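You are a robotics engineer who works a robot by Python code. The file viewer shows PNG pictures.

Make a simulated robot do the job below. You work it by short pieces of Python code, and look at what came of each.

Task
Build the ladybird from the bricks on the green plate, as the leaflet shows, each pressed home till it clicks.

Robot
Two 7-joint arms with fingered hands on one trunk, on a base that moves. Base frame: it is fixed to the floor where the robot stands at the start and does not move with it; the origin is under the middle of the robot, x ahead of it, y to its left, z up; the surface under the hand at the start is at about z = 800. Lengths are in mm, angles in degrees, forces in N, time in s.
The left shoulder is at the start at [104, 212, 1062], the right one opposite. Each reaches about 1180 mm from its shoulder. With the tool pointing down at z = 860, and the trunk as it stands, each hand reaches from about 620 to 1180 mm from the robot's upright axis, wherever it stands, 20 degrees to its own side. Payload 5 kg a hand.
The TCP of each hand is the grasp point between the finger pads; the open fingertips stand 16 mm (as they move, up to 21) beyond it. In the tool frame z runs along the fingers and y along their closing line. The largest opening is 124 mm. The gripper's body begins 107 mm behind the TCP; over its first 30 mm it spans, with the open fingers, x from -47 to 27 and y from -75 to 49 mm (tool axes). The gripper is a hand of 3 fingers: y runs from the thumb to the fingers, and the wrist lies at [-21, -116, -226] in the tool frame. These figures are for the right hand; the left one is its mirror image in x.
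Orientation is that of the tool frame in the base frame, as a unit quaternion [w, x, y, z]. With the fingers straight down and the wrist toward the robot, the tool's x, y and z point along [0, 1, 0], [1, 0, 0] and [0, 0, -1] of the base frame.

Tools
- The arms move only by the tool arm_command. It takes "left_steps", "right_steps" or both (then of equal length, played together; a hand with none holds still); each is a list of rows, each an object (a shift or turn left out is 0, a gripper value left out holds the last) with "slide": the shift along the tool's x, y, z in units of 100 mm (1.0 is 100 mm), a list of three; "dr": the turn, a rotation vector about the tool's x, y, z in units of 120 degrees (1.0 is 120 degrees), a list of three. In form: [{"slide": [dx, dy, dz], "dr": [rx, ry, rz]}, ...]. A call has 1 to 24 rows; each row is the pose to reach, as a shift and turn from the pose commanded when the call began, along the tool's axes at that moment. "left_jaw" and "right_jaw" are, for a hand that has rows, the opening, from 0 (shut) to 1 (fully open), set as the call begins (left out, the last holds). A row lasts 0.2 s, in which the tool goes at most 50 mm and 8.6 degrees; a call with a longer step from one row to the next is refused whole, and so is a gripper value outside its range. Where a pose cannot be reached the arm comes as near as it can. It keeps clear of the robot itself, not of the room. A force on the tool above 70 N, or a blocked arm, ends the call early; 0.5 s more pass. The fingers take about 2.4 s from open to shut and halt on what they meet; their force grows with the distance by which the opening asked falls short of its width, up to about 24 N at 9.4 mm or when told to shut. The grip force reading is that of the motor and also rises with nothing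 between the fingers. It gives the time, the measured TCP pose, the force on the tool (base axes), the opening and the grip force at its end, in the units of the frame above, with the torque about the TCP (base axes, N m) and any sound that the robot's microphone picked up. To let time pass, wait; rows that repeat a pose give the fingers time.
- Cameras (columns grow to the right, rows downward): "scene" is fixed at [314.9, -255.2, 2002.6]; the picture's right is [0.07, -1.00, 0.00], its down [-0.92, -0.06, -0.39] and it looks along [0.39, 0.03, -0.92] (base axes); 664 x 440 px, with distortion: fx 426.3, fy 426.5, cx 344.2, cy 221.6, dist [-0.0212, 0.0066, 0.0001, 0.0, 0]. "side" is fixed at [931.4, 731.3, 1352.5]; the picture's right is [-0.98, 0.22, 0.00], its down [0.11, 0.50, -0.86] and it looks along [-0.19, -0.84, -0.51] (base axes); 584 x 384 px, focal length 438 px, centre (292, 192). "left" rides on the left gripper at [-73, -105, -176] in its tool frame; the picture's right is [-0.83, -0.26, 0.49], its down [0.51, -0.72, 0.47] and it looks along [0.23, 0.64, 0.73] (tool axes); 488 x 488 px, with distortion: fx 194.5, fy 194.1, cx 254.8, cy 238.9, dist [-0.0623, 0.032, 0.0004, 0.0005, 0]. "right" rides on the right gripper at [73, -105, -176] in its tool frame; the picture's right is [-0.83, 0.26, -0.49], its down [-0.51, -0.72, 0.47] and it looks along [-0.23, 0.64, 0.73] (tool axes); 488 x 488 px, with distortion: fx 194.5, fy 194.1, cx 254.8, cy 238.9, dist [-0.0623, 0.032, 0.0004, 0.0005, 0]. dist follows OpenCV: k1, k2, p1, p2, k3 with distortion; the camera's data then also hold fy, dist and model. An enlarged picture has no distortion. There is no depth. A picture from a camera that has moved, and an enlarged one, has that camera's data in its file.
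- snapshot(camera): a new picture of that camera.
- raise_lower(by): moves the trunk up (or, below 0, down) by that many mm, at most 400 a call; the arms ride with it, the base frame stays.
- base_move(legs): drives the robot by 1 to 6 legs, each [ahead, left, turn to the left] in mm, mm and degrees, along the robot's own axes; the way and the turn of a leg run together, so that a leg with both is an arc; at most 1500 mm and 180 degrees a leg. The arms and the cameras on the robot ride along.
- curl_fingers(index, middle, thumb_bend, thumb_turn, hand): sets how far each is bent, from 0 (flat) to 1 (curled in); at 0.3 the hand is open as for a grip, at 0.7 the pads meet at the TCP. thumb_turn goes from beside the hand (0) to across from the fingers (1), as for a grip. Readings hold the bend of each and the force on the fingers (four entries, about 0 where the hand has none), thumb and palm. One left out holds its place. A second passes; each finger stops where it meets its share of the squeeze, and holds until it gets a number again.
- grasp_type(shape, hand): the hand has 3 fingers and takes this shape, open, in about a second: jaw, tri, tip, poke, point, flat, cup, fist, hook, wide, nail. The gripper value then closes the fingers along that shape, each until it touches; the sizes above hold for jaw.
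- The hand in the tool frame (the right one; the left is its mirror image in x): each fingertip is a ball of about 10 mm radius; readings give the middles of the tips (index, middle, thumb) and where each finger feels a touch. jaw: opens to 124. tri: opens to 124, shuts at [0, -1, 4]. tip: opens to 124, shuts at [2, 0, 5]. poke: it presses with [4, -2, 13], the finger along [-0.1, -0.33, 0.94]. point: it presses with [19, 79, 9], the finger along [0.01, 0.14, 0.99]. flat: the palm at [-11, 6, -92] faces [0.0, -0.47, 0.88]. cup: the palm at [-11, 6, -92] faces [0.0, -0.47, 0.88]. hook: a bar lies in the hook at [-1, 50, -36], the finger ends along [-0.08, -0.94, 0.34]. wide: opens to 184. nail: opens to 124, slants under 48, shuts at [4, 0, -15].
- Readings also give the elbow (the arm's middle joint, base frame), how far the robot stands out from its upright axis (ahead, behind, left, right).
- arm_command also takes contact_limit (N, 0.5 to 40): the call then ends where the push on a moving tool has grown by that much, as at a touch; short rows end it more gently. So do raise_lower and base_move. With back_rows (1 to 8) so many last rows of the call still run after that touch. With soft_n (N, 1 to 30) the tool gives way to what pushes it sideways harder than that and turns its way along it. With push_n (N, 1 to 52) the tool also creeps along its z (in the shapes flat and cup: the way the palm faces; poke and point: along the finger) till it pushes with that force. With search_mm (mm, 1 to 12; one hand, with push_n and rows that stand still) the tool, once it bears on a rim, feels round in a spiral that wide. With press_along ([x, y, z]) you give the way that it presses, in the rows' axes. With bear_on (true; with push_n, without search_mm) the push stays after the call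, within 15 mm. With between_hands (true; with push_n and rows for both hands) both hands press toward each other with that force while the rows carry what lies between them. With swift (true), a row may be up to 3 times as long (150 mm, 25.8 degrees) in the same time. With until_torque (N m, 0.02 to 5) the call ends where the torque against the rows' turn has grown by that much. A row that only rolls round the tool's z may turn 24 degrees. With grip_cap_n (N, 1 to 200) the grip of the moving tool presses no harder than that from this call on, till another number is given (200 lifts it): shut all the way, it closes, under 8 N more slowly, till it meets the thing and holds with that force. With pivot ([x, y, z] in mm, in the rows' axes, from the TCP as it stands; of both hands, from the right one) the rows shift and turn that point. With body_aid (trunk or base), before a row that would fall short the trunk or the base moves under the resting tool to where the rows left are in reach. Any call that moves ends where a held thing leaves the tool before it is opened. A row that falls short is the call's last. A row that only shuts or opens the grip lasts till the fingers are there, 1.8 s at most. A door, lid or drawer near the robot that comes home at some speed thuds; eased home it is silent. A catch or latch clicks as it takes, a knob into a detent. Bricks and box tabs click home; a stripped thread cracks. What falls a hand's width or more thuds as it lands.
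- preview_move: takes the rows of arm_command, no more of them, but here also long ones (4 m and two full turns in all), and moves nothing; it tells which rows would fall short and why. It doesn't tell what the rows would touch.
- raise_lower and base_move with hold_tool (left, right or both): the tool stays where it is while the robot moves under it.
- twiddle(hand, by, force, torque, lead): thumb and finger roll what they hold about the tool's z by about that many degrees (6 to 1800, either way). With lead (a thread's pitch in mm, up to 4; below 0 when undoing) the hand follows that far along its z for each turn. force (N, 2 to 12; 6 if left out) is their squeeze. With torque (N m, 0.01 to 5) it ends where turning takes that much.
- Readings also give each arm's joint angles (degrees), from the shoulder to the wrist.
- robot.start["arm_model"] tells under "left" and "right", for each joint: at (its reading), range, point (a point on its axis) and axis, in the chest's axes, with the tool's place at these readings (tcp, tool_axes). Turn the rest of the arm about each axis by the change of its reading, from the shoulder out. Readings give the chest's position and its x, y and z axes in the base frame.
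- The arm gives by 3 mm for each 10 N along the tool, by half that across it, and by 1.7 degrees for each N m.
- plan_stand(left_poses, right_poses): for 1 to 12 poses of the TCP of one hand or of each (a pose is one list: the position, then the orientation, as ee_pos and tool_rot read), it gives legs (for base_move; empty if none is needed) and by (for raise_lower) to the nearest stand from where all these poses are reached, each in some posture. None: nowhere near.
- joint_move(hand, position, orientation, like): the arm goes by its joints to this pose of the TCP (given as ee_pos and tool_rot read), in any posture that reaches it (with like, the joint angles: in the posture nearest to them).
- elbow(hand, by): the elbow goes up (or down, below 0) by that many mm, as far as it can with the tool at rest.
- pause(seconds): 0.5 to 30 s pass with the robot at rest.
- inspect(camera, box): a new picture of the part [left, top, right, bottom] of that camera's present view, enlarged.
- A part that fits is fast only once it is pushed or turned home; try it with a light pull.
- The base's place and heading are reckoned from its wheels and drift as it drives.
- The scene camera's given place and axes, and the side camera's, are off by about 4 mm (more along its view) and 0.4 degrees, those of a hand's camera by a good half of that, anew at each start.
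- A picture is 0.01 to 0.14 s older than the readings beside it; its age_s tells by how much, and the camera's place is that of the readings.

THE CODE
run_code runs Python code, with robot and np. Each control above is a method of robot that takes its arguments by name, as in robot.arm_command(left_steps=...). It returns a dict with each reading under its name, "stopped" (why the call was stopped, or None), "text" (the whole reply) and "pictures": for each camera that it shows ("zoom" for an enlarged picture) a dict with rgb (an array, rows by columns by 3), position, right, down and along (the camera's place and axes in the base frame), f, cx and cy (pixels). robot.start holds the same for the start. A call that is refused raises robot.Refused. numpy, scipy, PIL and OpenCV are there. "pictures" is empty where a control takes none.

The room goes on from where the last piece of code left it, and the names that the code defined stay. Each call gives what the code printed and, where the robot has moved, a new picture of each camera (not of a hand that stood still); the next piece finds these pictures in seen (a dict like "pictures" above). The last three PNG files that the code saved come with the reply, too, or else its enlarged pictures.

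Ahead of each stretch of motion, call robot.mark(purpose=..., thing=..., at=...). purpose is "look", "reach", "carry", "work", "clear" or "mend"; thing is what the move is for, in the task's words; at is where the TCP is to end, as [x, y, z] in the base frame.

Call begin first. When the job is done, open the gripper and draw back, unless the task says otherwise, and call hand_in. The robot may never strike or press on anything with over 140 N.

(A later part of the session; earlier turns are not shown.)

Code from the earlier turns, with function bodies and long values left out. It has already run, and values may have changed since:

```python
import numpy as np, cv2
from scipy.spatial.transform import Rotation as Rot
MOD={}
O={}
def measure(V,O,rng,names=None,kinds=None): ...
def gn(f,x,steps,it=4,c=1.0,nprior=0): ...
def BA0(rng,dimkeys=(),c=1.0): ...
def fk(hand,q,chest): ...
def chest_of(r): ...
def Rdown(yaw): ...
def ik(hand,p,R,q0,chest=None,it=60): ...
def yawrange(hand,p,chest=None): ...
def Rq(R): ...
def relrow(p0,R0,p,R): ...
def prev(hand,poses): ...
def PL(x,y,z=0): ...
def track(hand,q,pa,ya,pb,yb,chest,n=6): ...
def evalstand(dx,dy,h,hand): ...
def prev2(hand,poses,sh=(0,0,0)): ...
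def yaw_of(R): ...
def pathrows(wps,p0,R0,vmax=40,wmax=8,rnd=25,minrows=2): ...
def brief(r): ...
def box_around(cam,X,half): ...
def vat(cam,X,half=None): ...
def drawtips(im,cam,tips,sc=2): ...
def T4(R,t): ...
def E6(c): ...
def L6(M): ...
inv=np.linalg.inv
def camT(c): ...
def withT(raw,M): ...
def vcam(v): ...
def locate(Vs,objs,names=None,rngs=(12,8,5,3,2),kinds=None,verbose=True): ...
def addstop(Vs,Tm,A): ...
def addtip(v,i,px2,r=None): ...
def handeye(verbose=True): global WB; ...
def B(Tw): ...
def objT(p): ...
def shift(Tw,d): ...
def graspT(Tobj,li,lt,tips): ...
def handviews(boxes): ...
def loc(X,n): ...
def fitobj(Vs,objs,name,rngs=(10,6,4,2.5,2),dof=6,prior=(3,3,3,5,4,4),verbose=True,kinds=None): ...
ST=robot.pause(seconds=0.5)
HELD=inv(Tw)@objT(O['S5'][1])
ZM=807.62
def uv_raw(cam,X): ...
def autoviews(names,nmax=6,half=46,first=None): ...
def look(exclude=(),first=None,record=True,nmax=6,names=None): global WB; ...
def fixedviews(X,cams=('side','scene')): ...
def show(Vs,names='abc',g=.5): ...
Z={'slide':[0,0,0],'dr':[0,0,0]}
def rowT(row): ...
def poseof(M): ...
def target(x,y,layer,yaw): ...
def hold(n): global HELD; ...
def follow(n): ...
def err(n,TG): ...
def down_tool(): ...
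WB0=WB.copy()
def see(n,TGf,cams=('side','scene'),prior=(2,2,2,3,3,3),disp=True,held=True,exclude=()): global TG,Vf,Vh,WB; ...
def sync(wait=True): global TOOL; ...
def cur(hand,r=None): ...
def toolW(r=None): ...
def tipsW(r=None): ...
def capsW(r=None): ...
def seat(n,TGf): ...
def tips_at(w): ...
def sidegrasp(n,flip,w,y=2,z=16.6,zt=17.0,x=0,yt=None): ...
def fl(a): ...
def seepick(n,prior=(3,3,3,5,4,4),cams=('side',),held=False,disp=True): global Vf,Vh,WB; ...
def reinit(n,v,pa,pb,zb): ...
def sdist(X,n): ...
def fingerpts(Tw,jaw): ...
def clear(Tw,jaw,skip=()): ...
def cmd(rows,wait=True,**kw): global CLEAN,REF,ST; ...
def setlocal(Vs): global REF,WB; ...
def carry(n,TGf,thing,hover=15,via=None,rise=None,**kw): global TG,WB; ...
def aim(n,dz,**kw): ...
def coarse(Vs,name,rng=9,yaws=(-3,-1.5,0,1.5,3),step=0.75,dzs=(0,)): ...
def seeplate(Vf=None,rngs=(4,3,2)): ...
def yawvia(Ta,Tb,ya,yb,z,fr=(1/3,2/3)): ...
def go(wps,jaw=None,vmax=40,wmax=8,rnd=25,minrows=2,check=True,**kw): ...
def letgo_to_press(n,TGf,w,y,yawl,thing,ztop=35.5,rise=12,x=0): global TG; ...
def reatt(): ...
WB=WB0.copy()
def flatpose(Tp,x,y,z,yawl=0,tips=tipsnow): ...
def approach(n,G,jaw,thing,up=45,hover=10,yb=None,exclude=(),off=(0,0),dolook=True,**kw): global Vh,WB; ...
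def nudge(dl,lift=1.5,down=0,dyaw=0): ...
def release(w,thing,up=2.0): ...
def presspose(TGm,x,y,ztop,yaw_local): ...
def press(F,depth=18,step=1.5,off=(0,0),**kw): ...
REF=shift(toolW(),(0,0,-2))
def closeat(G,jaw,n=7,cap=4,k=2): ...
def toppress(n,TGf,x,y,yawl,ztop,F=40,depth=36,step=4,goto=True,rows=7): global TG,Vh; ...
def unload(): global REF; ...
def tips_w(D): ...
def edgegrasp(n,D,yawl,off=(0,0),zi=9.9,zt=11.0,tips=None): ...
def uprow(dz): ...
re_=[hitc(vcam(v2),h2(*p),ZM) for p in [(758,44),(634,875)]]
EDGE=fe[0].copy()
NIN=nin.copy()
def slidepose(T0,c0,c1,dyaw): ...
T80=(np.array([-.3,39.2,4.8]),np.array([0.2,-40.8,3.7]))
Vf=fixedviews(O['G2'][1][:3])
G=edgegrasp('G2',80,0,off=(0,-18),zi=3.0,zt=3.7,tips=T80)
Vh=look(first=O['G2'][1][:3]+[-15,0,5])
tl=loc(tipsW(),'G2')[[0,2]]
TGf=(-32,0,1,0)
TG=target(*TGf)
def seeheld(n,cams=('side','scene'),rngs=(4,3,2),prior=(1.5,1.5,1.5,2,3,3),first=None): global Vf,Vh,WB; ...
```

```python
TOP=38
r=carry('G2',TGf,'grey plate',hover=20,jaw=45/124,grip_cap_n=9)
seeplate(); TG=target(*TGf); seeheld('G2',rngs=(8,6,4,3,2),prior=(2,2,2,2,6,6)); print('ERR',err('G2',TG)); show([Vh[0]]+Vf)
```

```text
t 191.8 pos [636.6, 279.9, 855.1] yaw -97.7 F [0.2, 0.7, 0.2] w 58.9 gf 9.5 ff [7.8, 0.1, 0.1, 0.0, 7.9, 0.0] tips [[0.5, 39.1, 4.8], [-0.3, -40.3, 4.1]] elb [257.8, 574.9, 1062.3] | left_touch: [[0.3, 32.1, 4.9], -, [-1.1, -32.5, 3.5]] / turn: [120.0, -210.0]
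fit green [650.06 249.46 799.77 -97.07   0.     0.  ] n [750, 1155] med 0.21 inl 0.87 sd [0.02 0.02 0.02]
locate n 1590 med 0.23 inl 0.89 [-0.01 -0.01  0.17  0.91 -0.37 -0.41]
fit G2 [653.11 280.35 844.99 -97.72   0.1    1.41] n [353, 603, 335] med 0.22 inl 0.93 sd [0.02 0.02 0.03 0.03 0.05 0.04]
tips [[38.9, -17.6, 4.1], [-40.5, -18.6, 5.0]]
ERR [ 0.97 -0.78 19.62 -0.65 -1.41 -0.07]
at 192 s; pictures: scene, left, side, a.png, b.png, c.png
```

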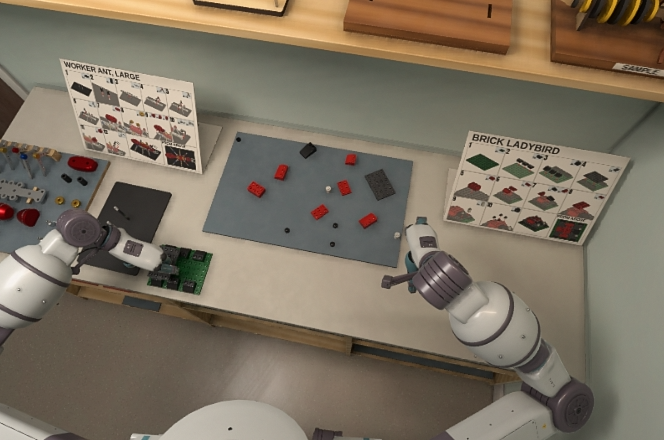

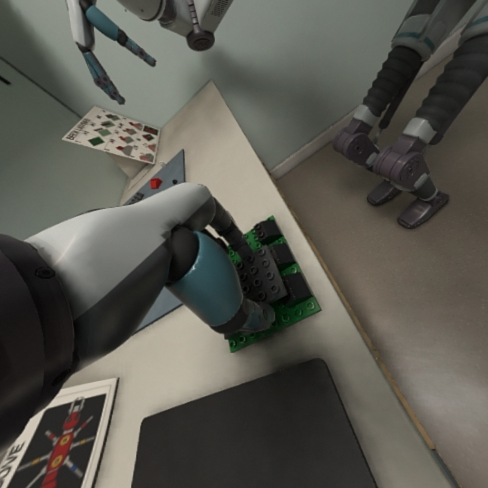

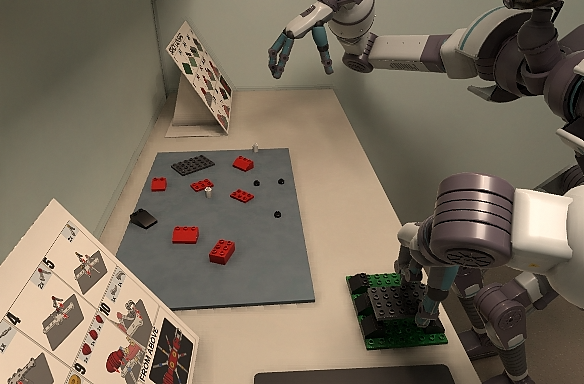

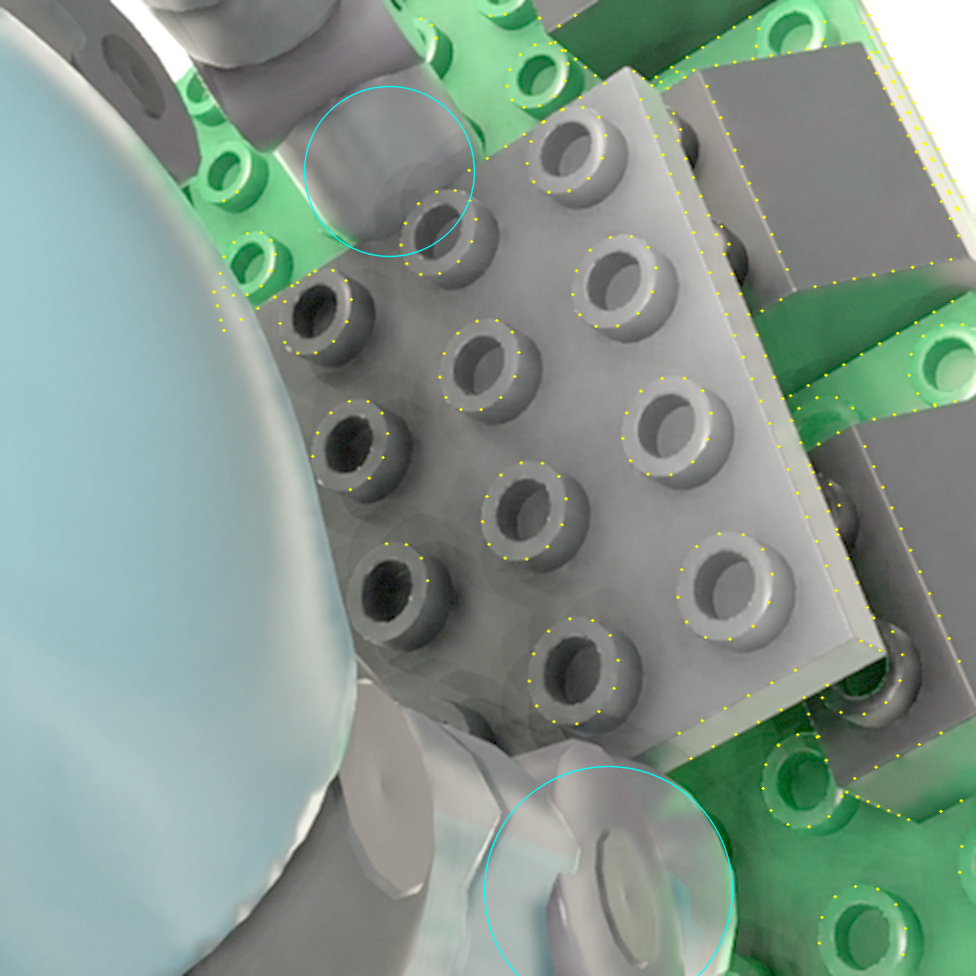

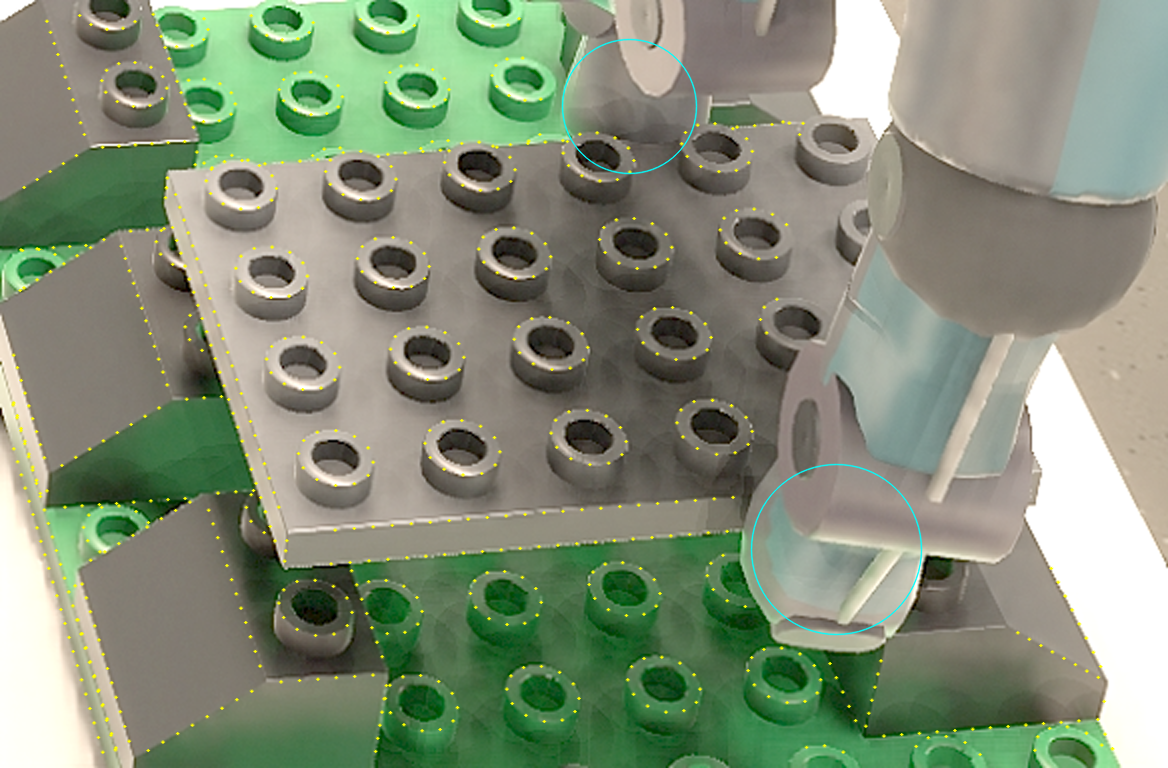

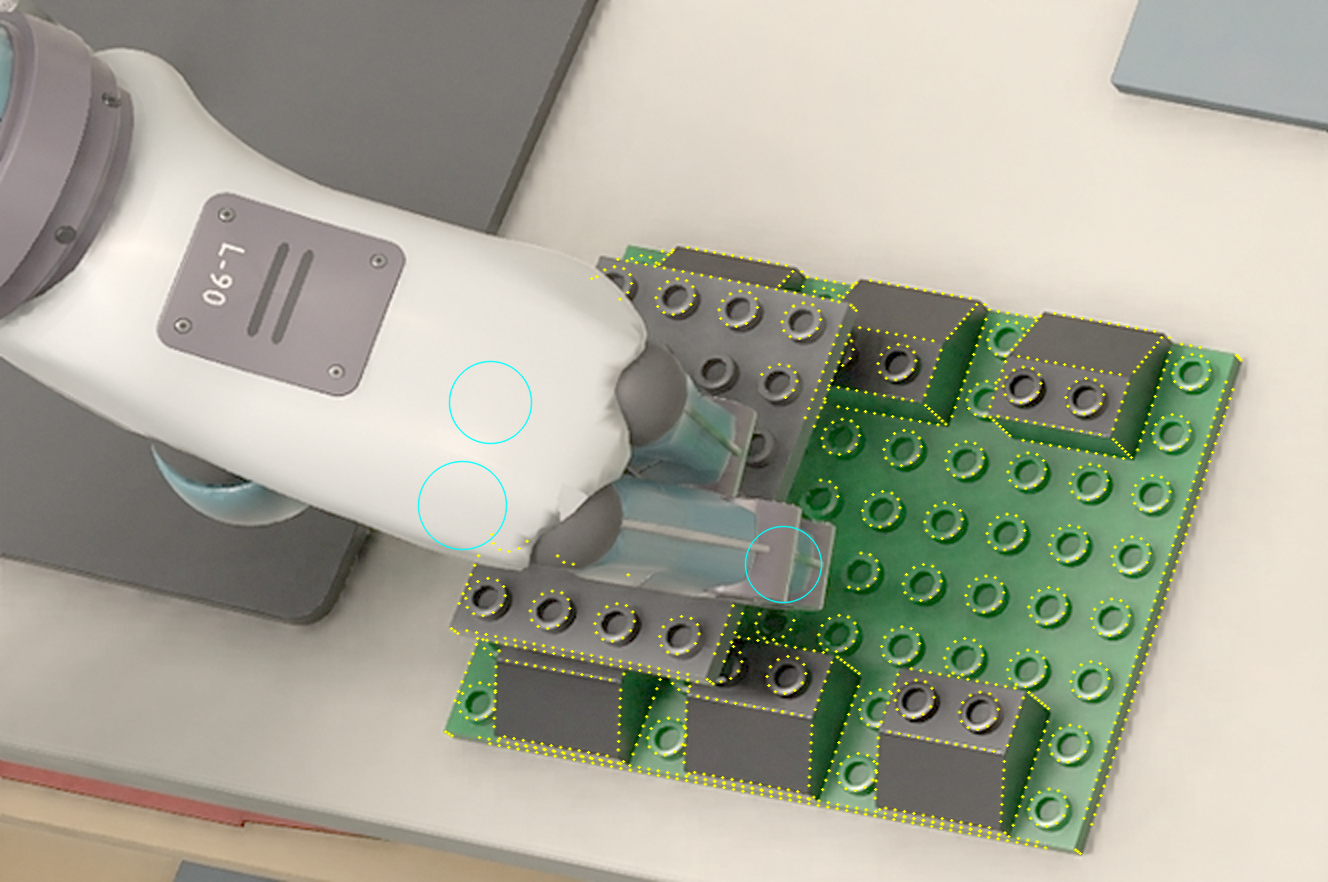

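```python
aim('G2',6.5)
seeplate(); TG=target(*TGf); seeheld('G2'); print('ERR',err('G2',TG)); show([Vf[0]])
```

```text
t 193.0 pos [638.8, 281.4, 841.6] yaw -97.1 F [-0.1, -0.1, 0.3] w 58.9 gf 8.9 ff [7.9, 0.0, 0.0, 0.0, 7.8, 0.0] tips [[0.5, 39.1, 4.8], [-1.4, -40.7, 4.2]] elb [249.5, 576.3, 1059.8] | left_touch: [[-1.2, 31.4, 4.9], -, [-1.4, -32.1, 4.1]] / turn: [130.0, -210.0]
fit green [650.05 249.47 799.77 -97.06   0.     0.  ] n [414, 1032] med 0.19 inl 0.90 sd [0.02 0.02 0.02]
locate n 1132 med 0.23 inl 0.92 [-0.   -0.04  0.13  0.31  0.19 -0.8 ]
fit G2 [653.78 283.2  830.86 -96.49  -0.04   0.01] n [330, 615, 338] med 0.22 inl 0.92 sd [0.02 0.02 0.03 0.03 0.05 0.04]
tips [[39.0, -17.6, 3.9], [-40.8, -18.6, 4.7]]
ERR [-1.93 -0.45  5.49  0.57 -0.   -0.04]
at 193 s; pictures: scene, left, side, a.png
```

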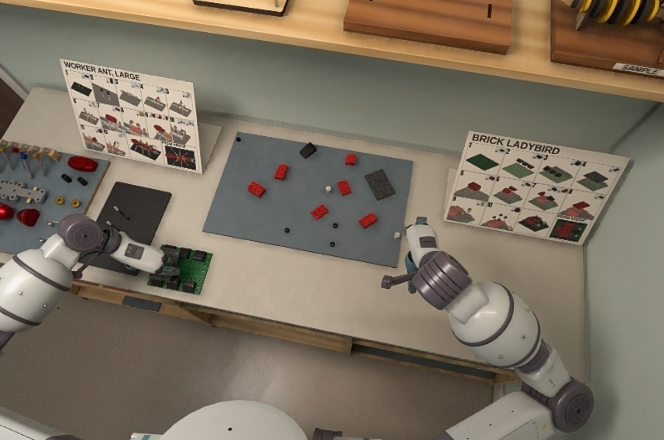

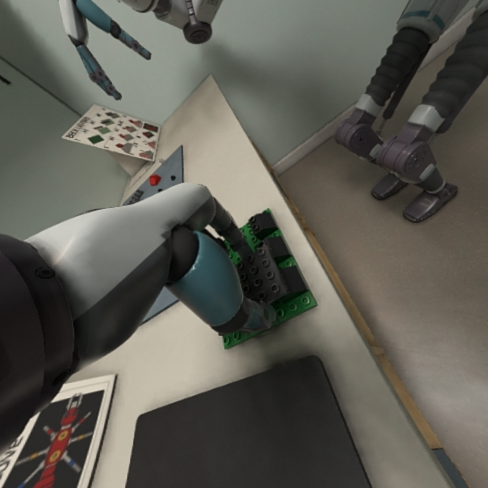

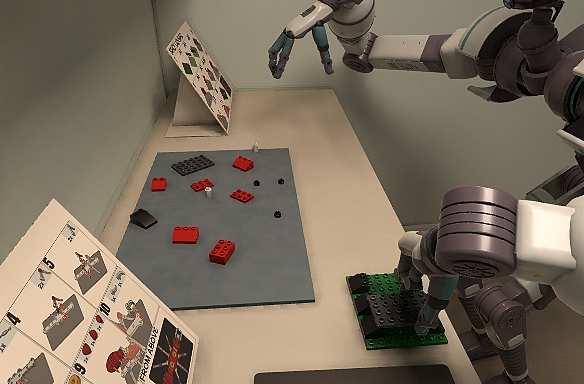

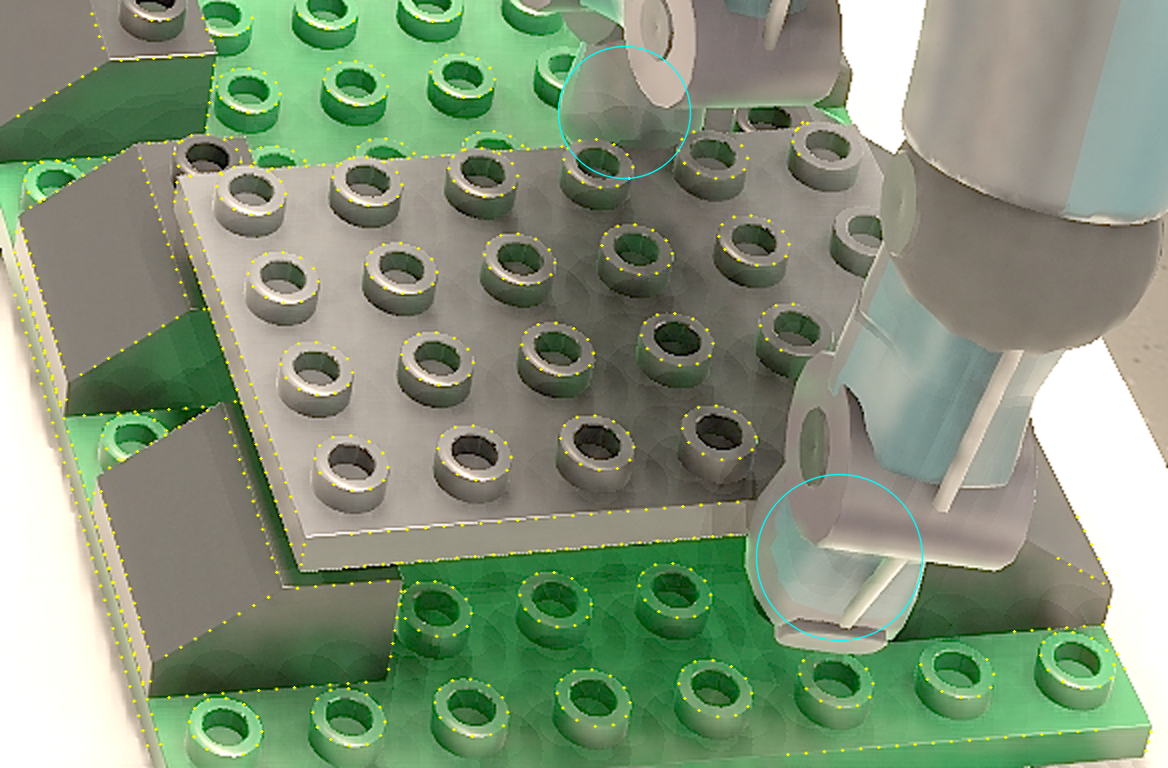

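```python
def setdown(n,z1,z2,gain=1.0):
    A=shift(TG,(0,0,z1))@inv(HELD); p0,R0=B(REF)
    return cmd([relrow(p0,R0,*B(A))]*2+[relrow(p0,R0,*B(shift(A,(0,0,z2-z1))))])
setdown('G2',5.6,2.8)
seeplate(); TG=target(*TGf); seeheld('G2'); print('ERR',err('G2',TG)); show([Vf[0]])
```

```text
t 193.8 pos [637.5, 277.4, 837.9] yaw -97.6 F [0.3, 0.1, 1.6] w 58.9 gf 9.4 ff [7.9, 0.0, 0.0, 0.0, 8.1, 0.1] tips [[0.5, 39.1, 4.8], [-1.4, -40.7, 4.2]] elb [251.2, 577.3, 1063.8] | left_touch: [[-0.6, 31.7, 5.3], -, [-1.4, -31.6, 4.1]] / turn: [120.0, -210.0]
fit green [650.03 249.03 799.77 -96.96   0.     0.  ] n [477, 1029] med 0.18 inl 0.92 sd [0.02 0.02 0.02]
locate n 1076 med 0.24 inl 0.92 [-0.07  0.06  0.07  0.12  0.54  1.35]
fit G2 [653.85 280.76 828.94 -97.01  -0.    -0.17] n [332, 613, 345] med 0.21 inl 0.91 sd [0.02 0.02 0.03 0.03 0.05 0.05]
tips [[39.1, -17.5, 3.6], [-40.7, -18.5, 4.3]]
ERR [ 0.04 -0.05  3.57 -0.05  0.17  0.02]
at 194 s; pictures: scene, side, a.png
```

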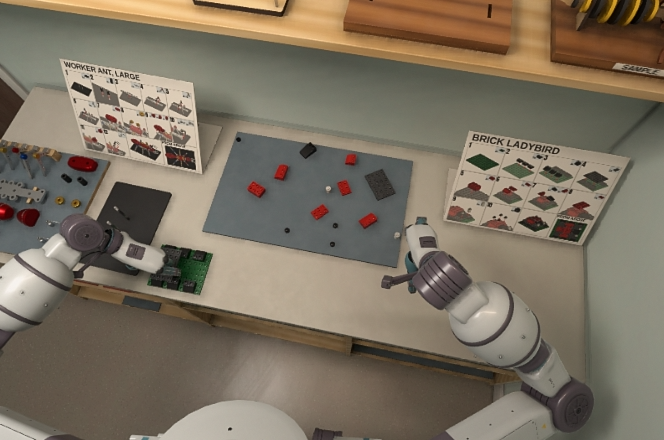

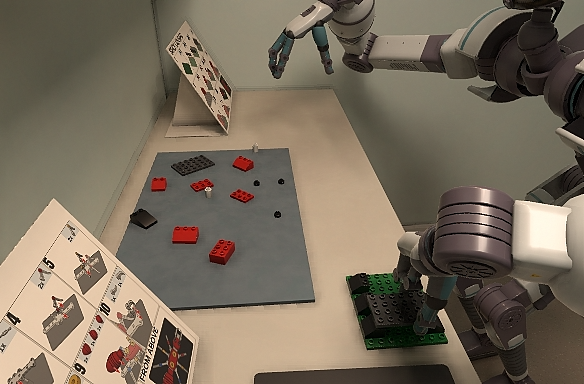

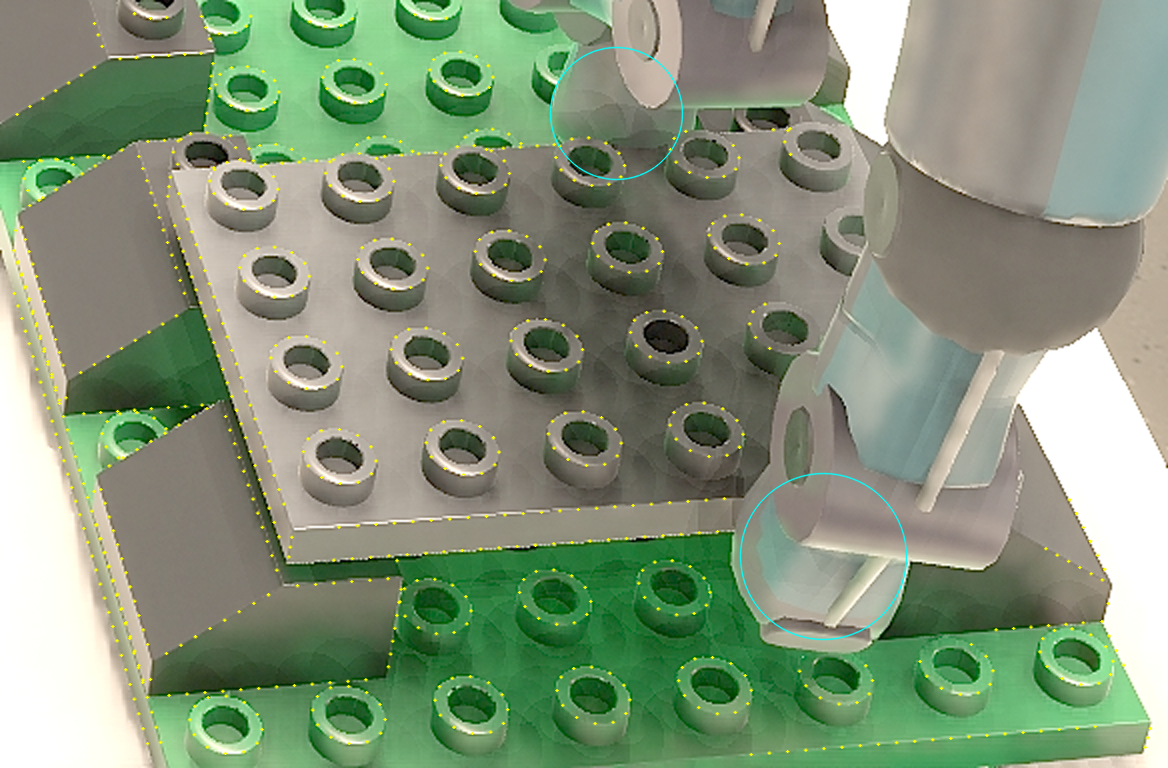

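```python
P=presspose(TG,-2,0,28.5,0)
robot.mark(purpose='work',thing='grey plate',at=fl(B(shift(P,(0,0,-8)))[0]))
cmd([Z],left_jaw=70/124,wait=False)
go([B(shift(REF,(0,0,23)))],vmax=12,check=False)
O['G2'][1]=poseof(shift(TG,(0,0,3.5)))
r=toppress('G2',TGf,-2,0,0,28.5,depth=40,rows=8)
def seeput(n,TGf,dz=0,cams=('side','scene'),rngs=(6,4,3,2),prior=(1.5,1.5,2,2,4,4)):
    global Vh,Vf,WB,TG
    WB=WB0.copy(); O[n][1]=poseof(shift(target(*TGf),(0,0,dz))); seeplate(); TG=target(*TGf); O[n][1]=poseof(shift(TG,(0,0,dz)))
    Vh=look(exclude=[n],first=O[n][1][:3]+[0,0,MOD[O[n][0]]['H']*.6]); Vf=fixedviews(O[n][1][:3],cams)
    fitobj([Vh[0]]+Vf,O,n,rngs=rngs,prior=prior); e=err(n,TG); print('ERR',e,'tips',loc(tipsW(),n)[[0,2]].round(1).tolist()); return e
e=seeput('G2',TGf,0.5); show([Vh[0],Vf[0]])
```

```text
t 195.3 pos [637.6, 277.3, 837.7] yaw -97.6 F [-0.7, 0.0, 0.0] w 69.1 gf 0.0 ff [0.1, 0.1, 0.1, 0.1, 0.0, 0.1] tips [[-0.2, 44.0, 5.0], [-0.5, -46.9, 4.2]] elb [251.2, 577.3, 1063.8] | left_mean force: [-0.34, 0.23, 0.15] / turn: [120.0, -210.0]
t 196.6 pos [638.0, 279.5, 861.7] yaw -97.6 F [-0.6, -0.6, 0.6] w 69.1 gf 0.0 ff [0.0, 0.0, 0.1, 0.0, 0.0, 0.0] tips [[-0.2, 44.0, 5.0], [-0.5, -46.9, 4.2]] elb [251.4, 577.6, 1064.5] | turn: [120.0, -210.0]
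t 198.9 pos [658.9, 275.5, 860.2] yaw -80.4 F [-0.4, -0.7, -0.1] w 13.1 gf 0.0 ff [0.0, 0.0, 0.0, 0.2, 0.0, 0.0] tips [[-3.3, 14.7, 5.0], [-0.2, -18.7, 4.4]] elb [255.1, 574.3, 1064.5] | turn: [140.0, -200.0]
locate n 4207 med 0.26 inl 0.88 [ 0.01 -0.02  0.03 -0.87  0.43  0.43]
tips [[16.2, 3.4, 28.6], [-16.7, -3.2, 28.5]] off [-1.76 -0.1 ]
t 201.7 pos [658.9, 277.0, 851.8] yaw -80.4 F [2.5, -0.3, 6.0] w 0.0 gf 9.1 ff [9.6, 0.0, 0.1, 0.0, 0.1, 0.0] tips [[-4.3, 5.5, 4.9], [0.8, -8.9, 3.8]] elb [251.5, 574.7, 1060.7] STOPPED:stopped in row 10 (left hand): force | left_touch: [[-1.5, 6.2, 11.2], -, -] / turn: [140.0, -200.0] / heard: click
fit green [650.03 249.01 799.77 -96.96   0.     0.  ] n [421, 1084] med 0.18 inl 0.91 sd [0.02 0.02 0.02]
locate n 3441 med 0.25 inl 0.87 [ 0.17  0.04 -0.02  0.29  0.16 -1.  ]
fit G2 [653.85 280.7  825.3  -97.04  -0.01   0.06] n [420, 543, 482] med 0.27 inl 0.86 sd [0.02 0.02 0.03 0.03 0.06 0.05]
ERR [ 0.07 -0.05 -0.07 -0.08 -0.06 -0.01] tips [[5.5, 0.8, 20.8], [-9.8, 1.5, 21.5]]
at 202 s; pictures: scene, left, side, a.png, b.png
```

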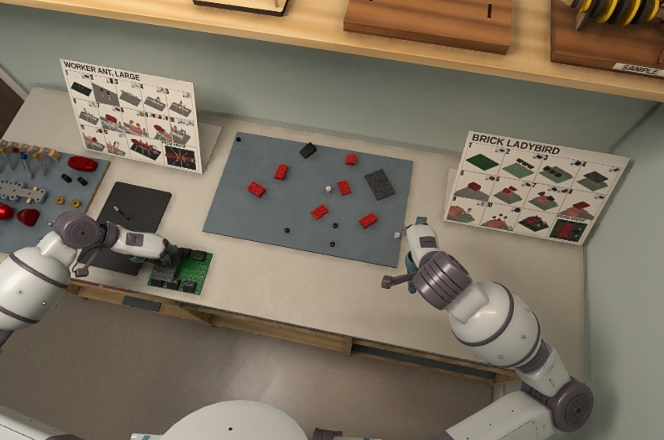

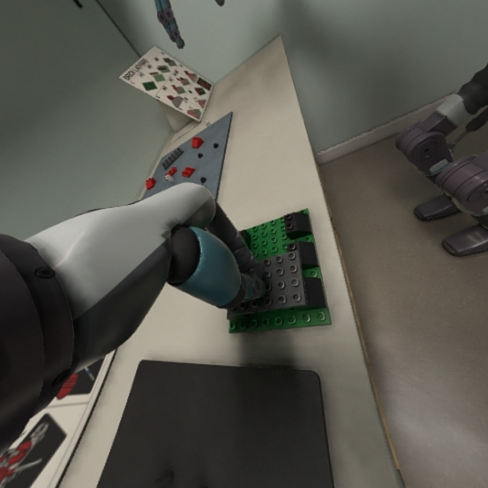

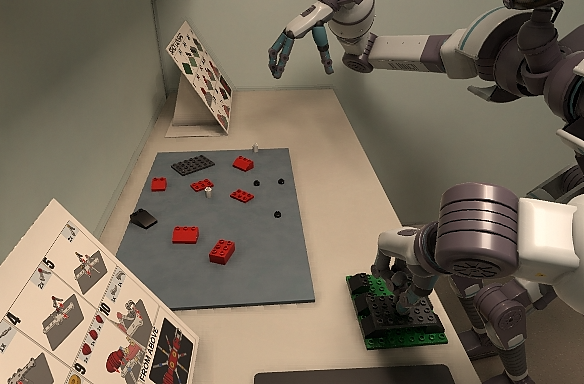

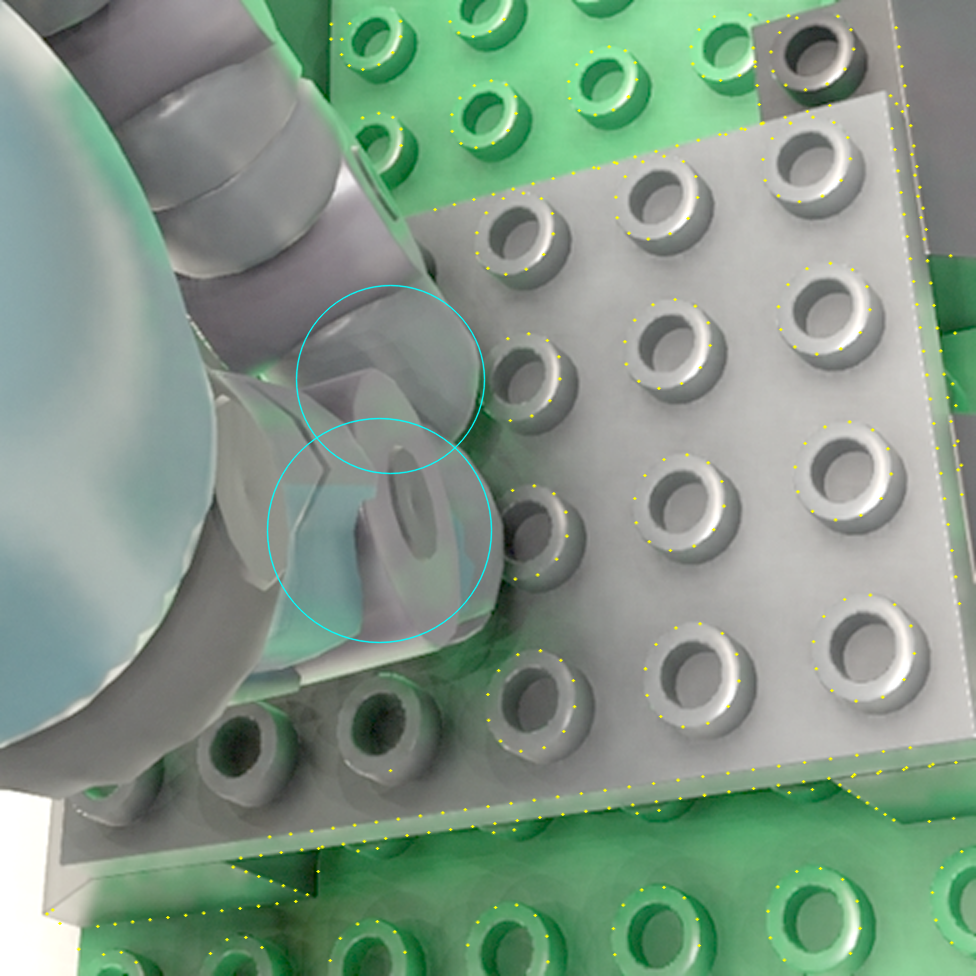

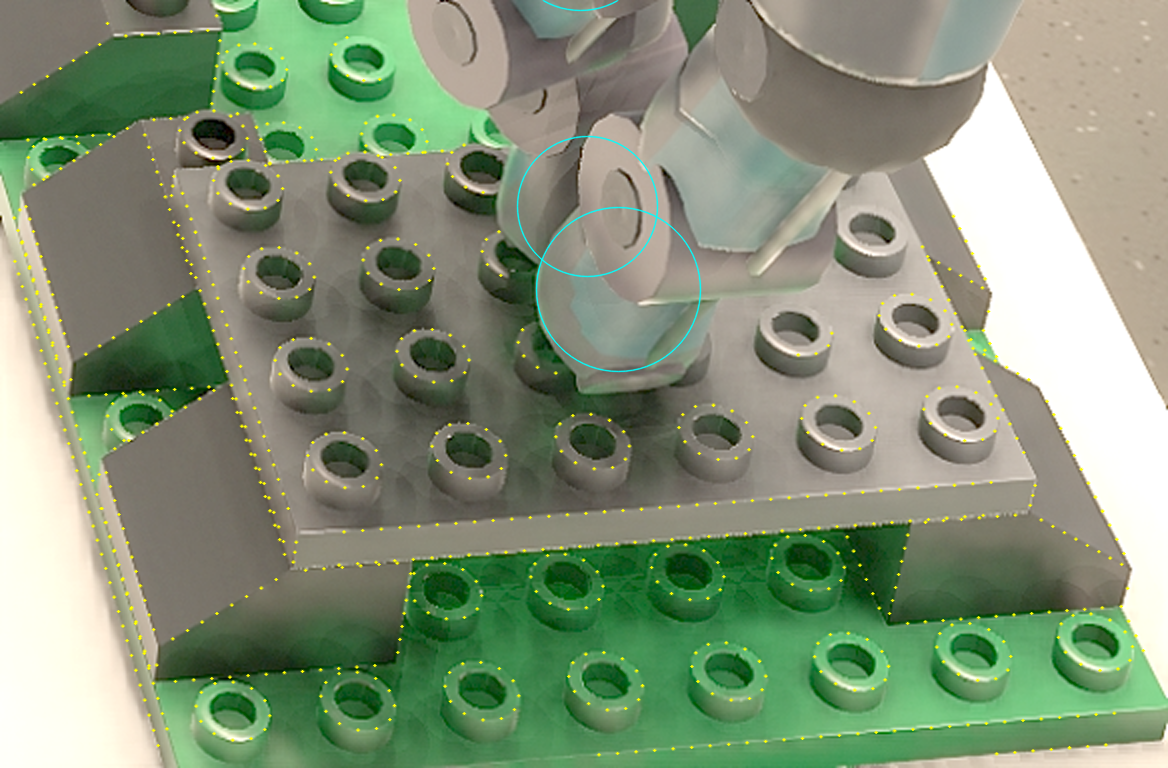

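```python
seat('G2',TGf)
Vf=fixedviews(O['G1'][1][:3]); fitobj(Vf,O,'G1',dof=3,rngs=(3,2))
EDGE2=re_[1].copy(); u=(re_[0]-re_[1]); u/=np.linalg.norm(u); NIN2=np.array([-u[1],u[0],0]); print(NIN2,(O['G1'][1][:3]-EDGE2)@NIN2)
T100=(np.array([0.,49.1,4.8]),np.array([0.,-50.9,3.5]))
Gs=edgegrasp('G1',100,90,zi=14.6,zt=15.8,tips=T100)
c0=O['G1'][1][:3].copy(); c1=c0-NIN2*((c0-EDGE2)@NIN2-5.5); dy=-97.45-O['G1'][1][3]
Ge=slidepose(Gs,c0,c1,dy); Gp=shift(Ge,-17*NIN2+[0,0,-11.5]); print(c1,yaw_of(Gs[:3,:3]),yaw_of(Ge[:3,:3]))
unload(); p0,R0=B(REF)
pv=robot.preview_move(left_steps=[relrow(p0,R0,*B(x)) for x in [shift(REF,(0,0,30)),shift(Gs,(0,0,60)),Gs,Ge,Gp]]); print(pv['text'])
```

```text
fit G1 [ 962.51 -330.04  807.62  -62.34    0.      0.  ] n [805, 820] med 0.16 inl 0.94 sd [0.02 0.03 0.04]
[0.13 0.99 0.  ] 92.67964337764907
[ 951.21 -416.48  807.62] 27.662618982750868 -7.449999999999989
every row is in reach
left fingertips at the last pose, as now bent (base frame): [[954.0, -442.0, 803.0], [947.0, -424.0, 865.0], [940.0, -435.0, 804.0]]
at 202 s; pictures: scene, side, 1520_zoom.png, 1522_zoom.png
```

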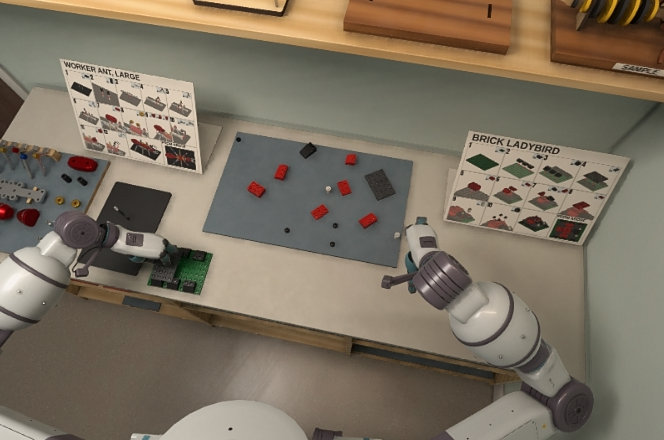

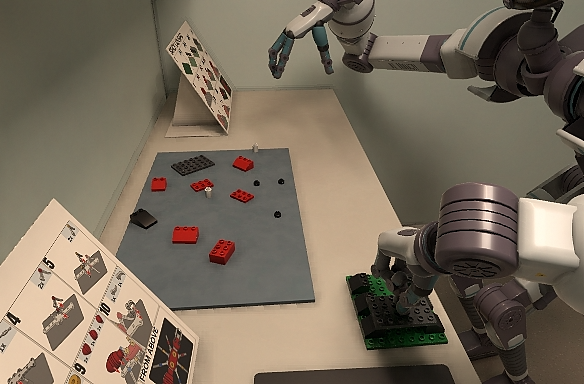

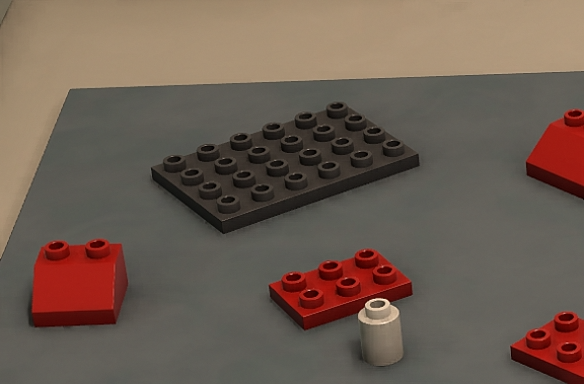

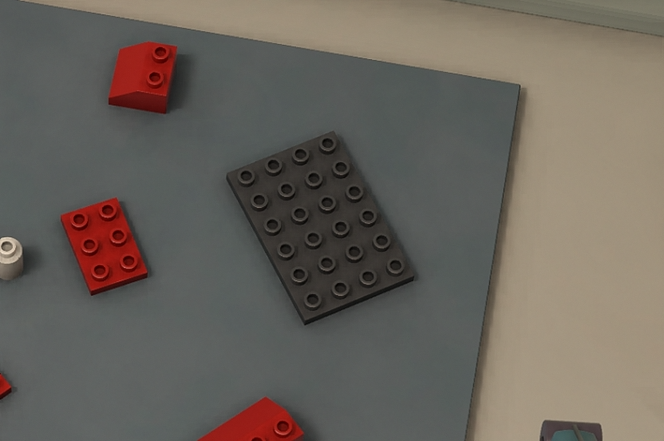

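```python
import re
def pvtips(slide):
    tx=robot.preview_move(left_steps=[{'slide':fl(np.array(slide)/100),'dr':[0,0,0]}])['text']
    m=re.search(r'left fingertips at the last pose[^\[]*(\[\[.*?\]\])',tx); return (np.array(eval(m.group(1))) if m else None),tx
for s_ in [(0,0,0),(0,0,0),(300,0,0),(-200,0,0),(0,400,0),(0,3000,0),(0,0,-200)]:
    t_,tx=pvtips(s_); print(s_,None if t_ is None else t_.tolist(),tx[:150].replace('\n',' '))
print(B(REF)); print(cur('left')); print(ST['left_fingertips'])
```

```text
(0, 0, 0) [[656.0, 271.0, 843.0], [671.0, 285.0, 905.0], [658.0, 287.0, 844.0]] every row is in reach left fingertips at the last pose, as now bent (base frame): [[656.0, 271.0, 843.0], [671.0, 285.0, 905.0], [658.0, 287.0, 844.0]
(0, 0, 0) [[656.0, 271.0, 843.0], [671.0, 285.0, 905.0], [658.0, 287.0, 844.0]] every row is in reach left fingertips at the last pose, as now bent (base frame): [[656.0, 271.0, 843.0], [671.0, 285.0, 905.0], [658.0, 287.0, 844.0]
(300, 0, 0) [[951.0, 321.0, 842.0], [967.0, 335.0, 903.0], [954.0, 337.0, 842.0]] every row is in reach left fingertips at the last pose, as now bent (base frame): [[951.0, 321.0, 842.0], [967.0, 335.0, 903.0], [954.0, 337.0, 842.0]
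(-200, 0, 0) [[458.0, 238.0, 844.0], [474.0, 252.0, 906.0], [461.0, 254.0, 845.0]] every row is in reach left fingertips at the last pose, as now bent (base frame): [[458.0, 238.0, 844.0], [474.0, 252.0, 906.0], [461.0, 254.0, 845.0]
(0, 400, 0) [[722.0, -123.0, 850.0], [737.0, -109.0, 912.0], [724.0, -108.0, 851.0]] every row is in reach left fingertips at the last pose, as now bent (base frame): [[722.0, -123.0, 850.0], [737.0, -109.0, 912.0], [724.0, -108.0, 851
Traceback (most recent call last):
  File "code119", line 7, in <module>
    t_,tx=pvtips(s_); print(s_,None if t_ is None else t_.tolist(),tx[:150].replace('\n',' '))
          ~~~~~~^^^^
  File "code119", line 4, in pvtips
    tx=robot.preview_move(left_steps=[{'slide':fl(np.array(slide)/100),'dr':[0,0,0]}])['text']
       ~~~~~~~~~~~~~~~~~~^^^^^^^^^^^^^^^^^^^^^^^^^^^^^^^^^^^^^^^^^^^^^^^^^^^^^^^^^^^^^
Refused: 30.0 is not a number from -15 to 15
at 202 s; pictures: scene, side
```

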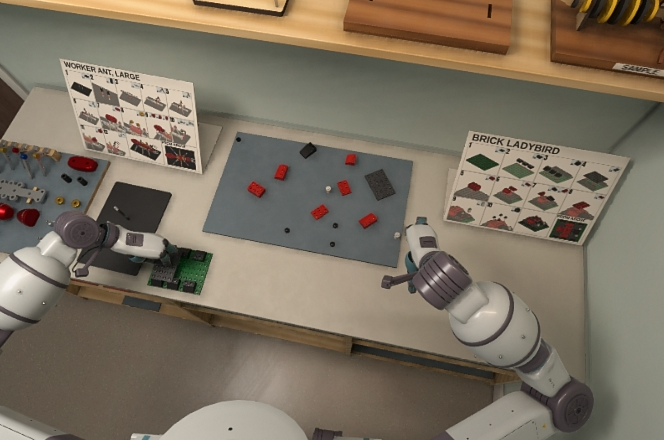

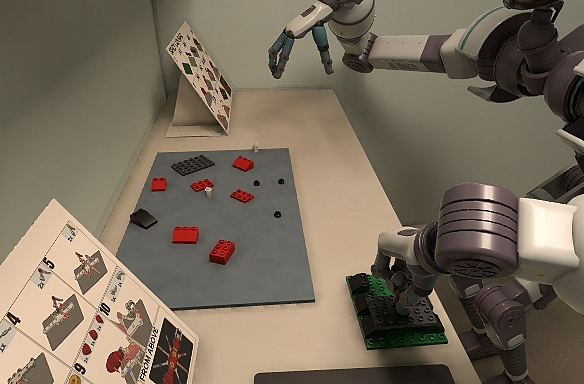

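```python
def cmdpose():
    p0,R0=cur('left'); tp=np.array(ST['left_fingertips']); A=[];Bv=[]
    ctr=np.array([800,50,900.])
    for X in [None,ctr+[150,0,0],ctr+[-100,250,0],ctr+[-50,-250,0],ctr+[0,0,150]]:
        s_=np.zeros(3) if X is None else R0.T@(X-p0)
        t_,tx=pvtips(s_)
        if t_ is None or 'every row is in reach' not in tx: continue
        A.append(tp.mean(0)+s_); Bv.append(t_.mean(0))
    A=np.array(A);Bv=np.array(Bv)
    if len(A)<4: print('cmdpose: only',len(A)); 
    if len(A)<3: return None
    R=Rot.align_vectors(Bv-Bv.mean(0),A-A.mean(0))[0].as_matrix(); t=Bv.mean(0)-R@A.mean(0)
    print('cmdpose res %.1f'%np.abs(A@R.T+t-Bv).max(),'vs reading',(t-p0).round(1),np.degrees(Rot.from_matrix(R@R0.T).as_rotvec()).round(2))
    return T4(R,t)
def unload():
    global REF,WB
    M=cmdpose()
    if M is not None: REF=WB0@M
unload()
approach('G1',Gs,81,'grey plate',hover=14); show([Vh[0]])
```

```text
cmdpose res 0.2 vs reading [-1.8  1.6 -1.9] [ 0.28  0.6  -0.24]
t 207.0 pos [966.2, -335.0, 843.1] yaw 27.7 F [-0.4, -0.1, 0.3] w 82.7 gf 0.1 ff [0.0, 0.0, 0.1, 0.0, 0.0, 0.0] tips [[-0.8, 50.2, 4.9], [0.0, -50.5, 4.1]] elb [601.7, -2.1, 1078.0] | turn: [120.0, -20.0]
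fit green [650.03 249.03 799.77 -96.95   0.     0.  ] n [619, 1119] med 0.17 inl 0.91 sd [0.02 0.02 0.02]
locate n 1176 med 0.21 inl 0.90 [-0.12  0.02  0.04  1.26 -0.77  1.39]
tips [[1.2, 52.9, 29.2], [0.4, -47.8, 30.1]] to go [ -1.76  -0.44 -14.77]
at 207 s; pictures: scene, left, side, a.png
```

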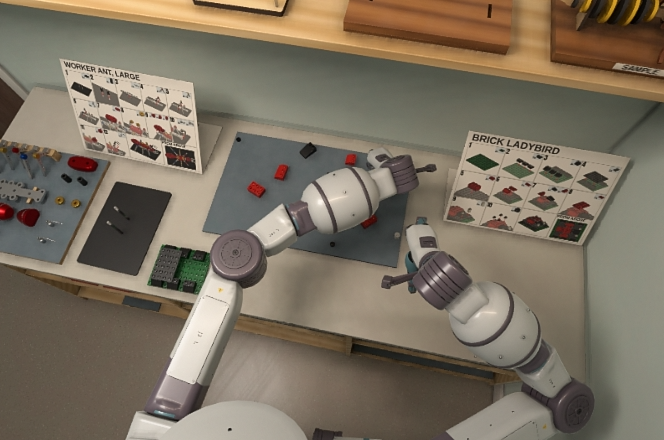

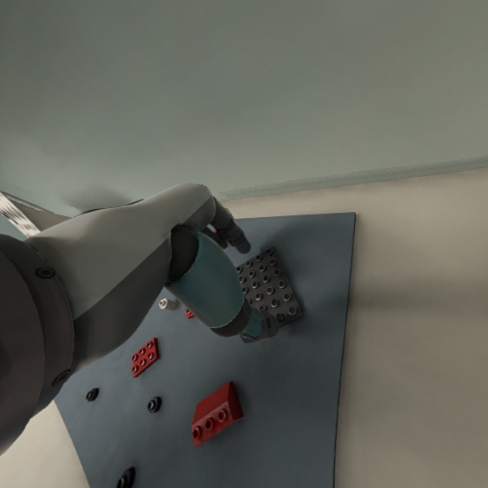

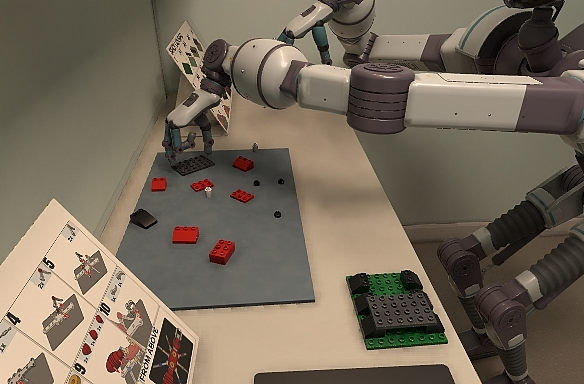

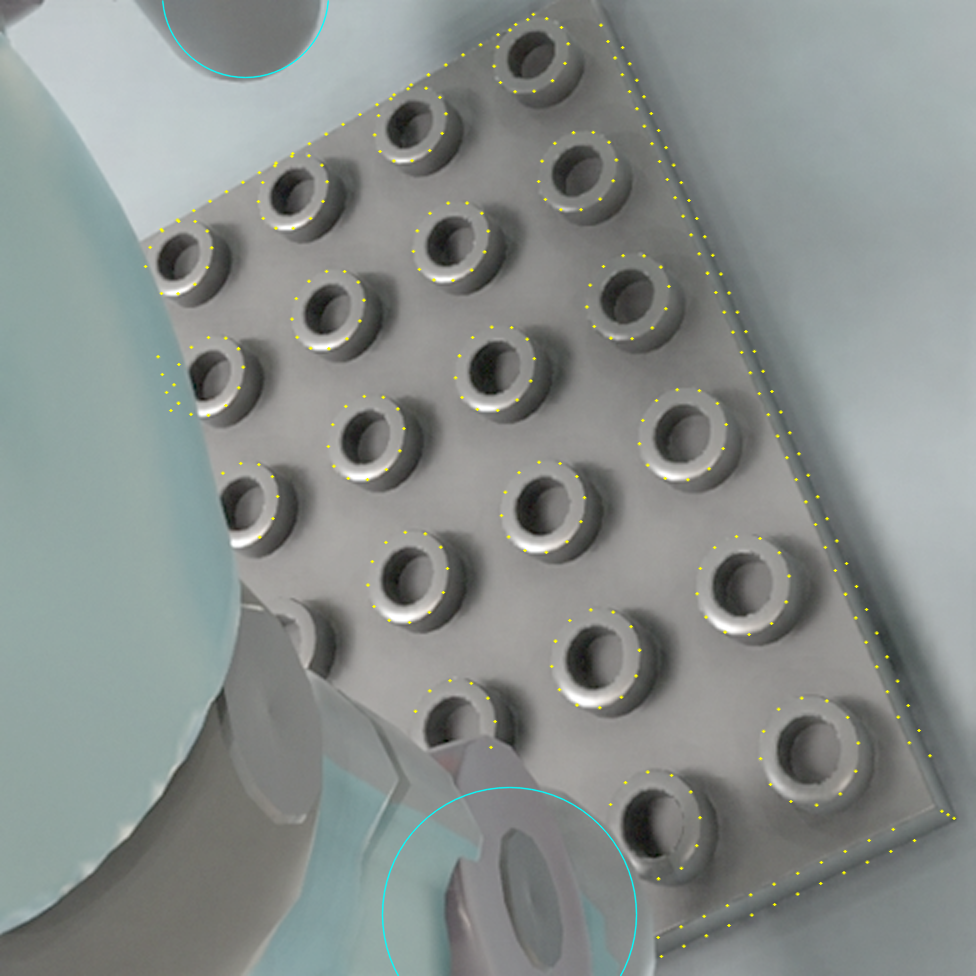

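```python
Gs=edgegrasp('G1',100,90,zi=14.6,zt=15.8,tips=(np.array([-.6,50.,4.9]),np.array([0.,-50.6,4.0])))
go([B(shift(Gs,(0,0,4))),B(shift(Gs,(0,0,-2.5)))],vmax=5,rnd=2,check=False)
Vh=look(first=O['G1'][1][:3]+[0,0,5]); print(loc(tipsW(),'G1')[[0,2]].round(1).tolist()); show([Vh[0],fixedviews(O['G1'][1][:3],('side',))[0]])
```

```text
t 208.5 pos [963.3, -333.8, 827.5] yaw 28.2 F [-0.2, -0.5, 4.2] w 80.0 gf 3.2 ff [3.7, 0.0, 0.0, 0.1, 4.1, 0.0] tips [[0.3, 49.1, 5.0], [0.0, -50.5, 4.1]] elb [606.2, -2.5, 1074.6] | left_touch: [[0.5, 45.7, 10.9], -, [0.7, -46.4, 12.1]] / turn: [120.0, -30.0]
locate n 1120 med 0.22 inl 0.90 [-0.06 -0.05  0.08  1.62 -0.03  0.06]
[[-1.5, 49.3, 13.0], [-0.4, -50.3, 13.9]]
at 208 s; pictures: scene, left, side, a.png, b.png
```

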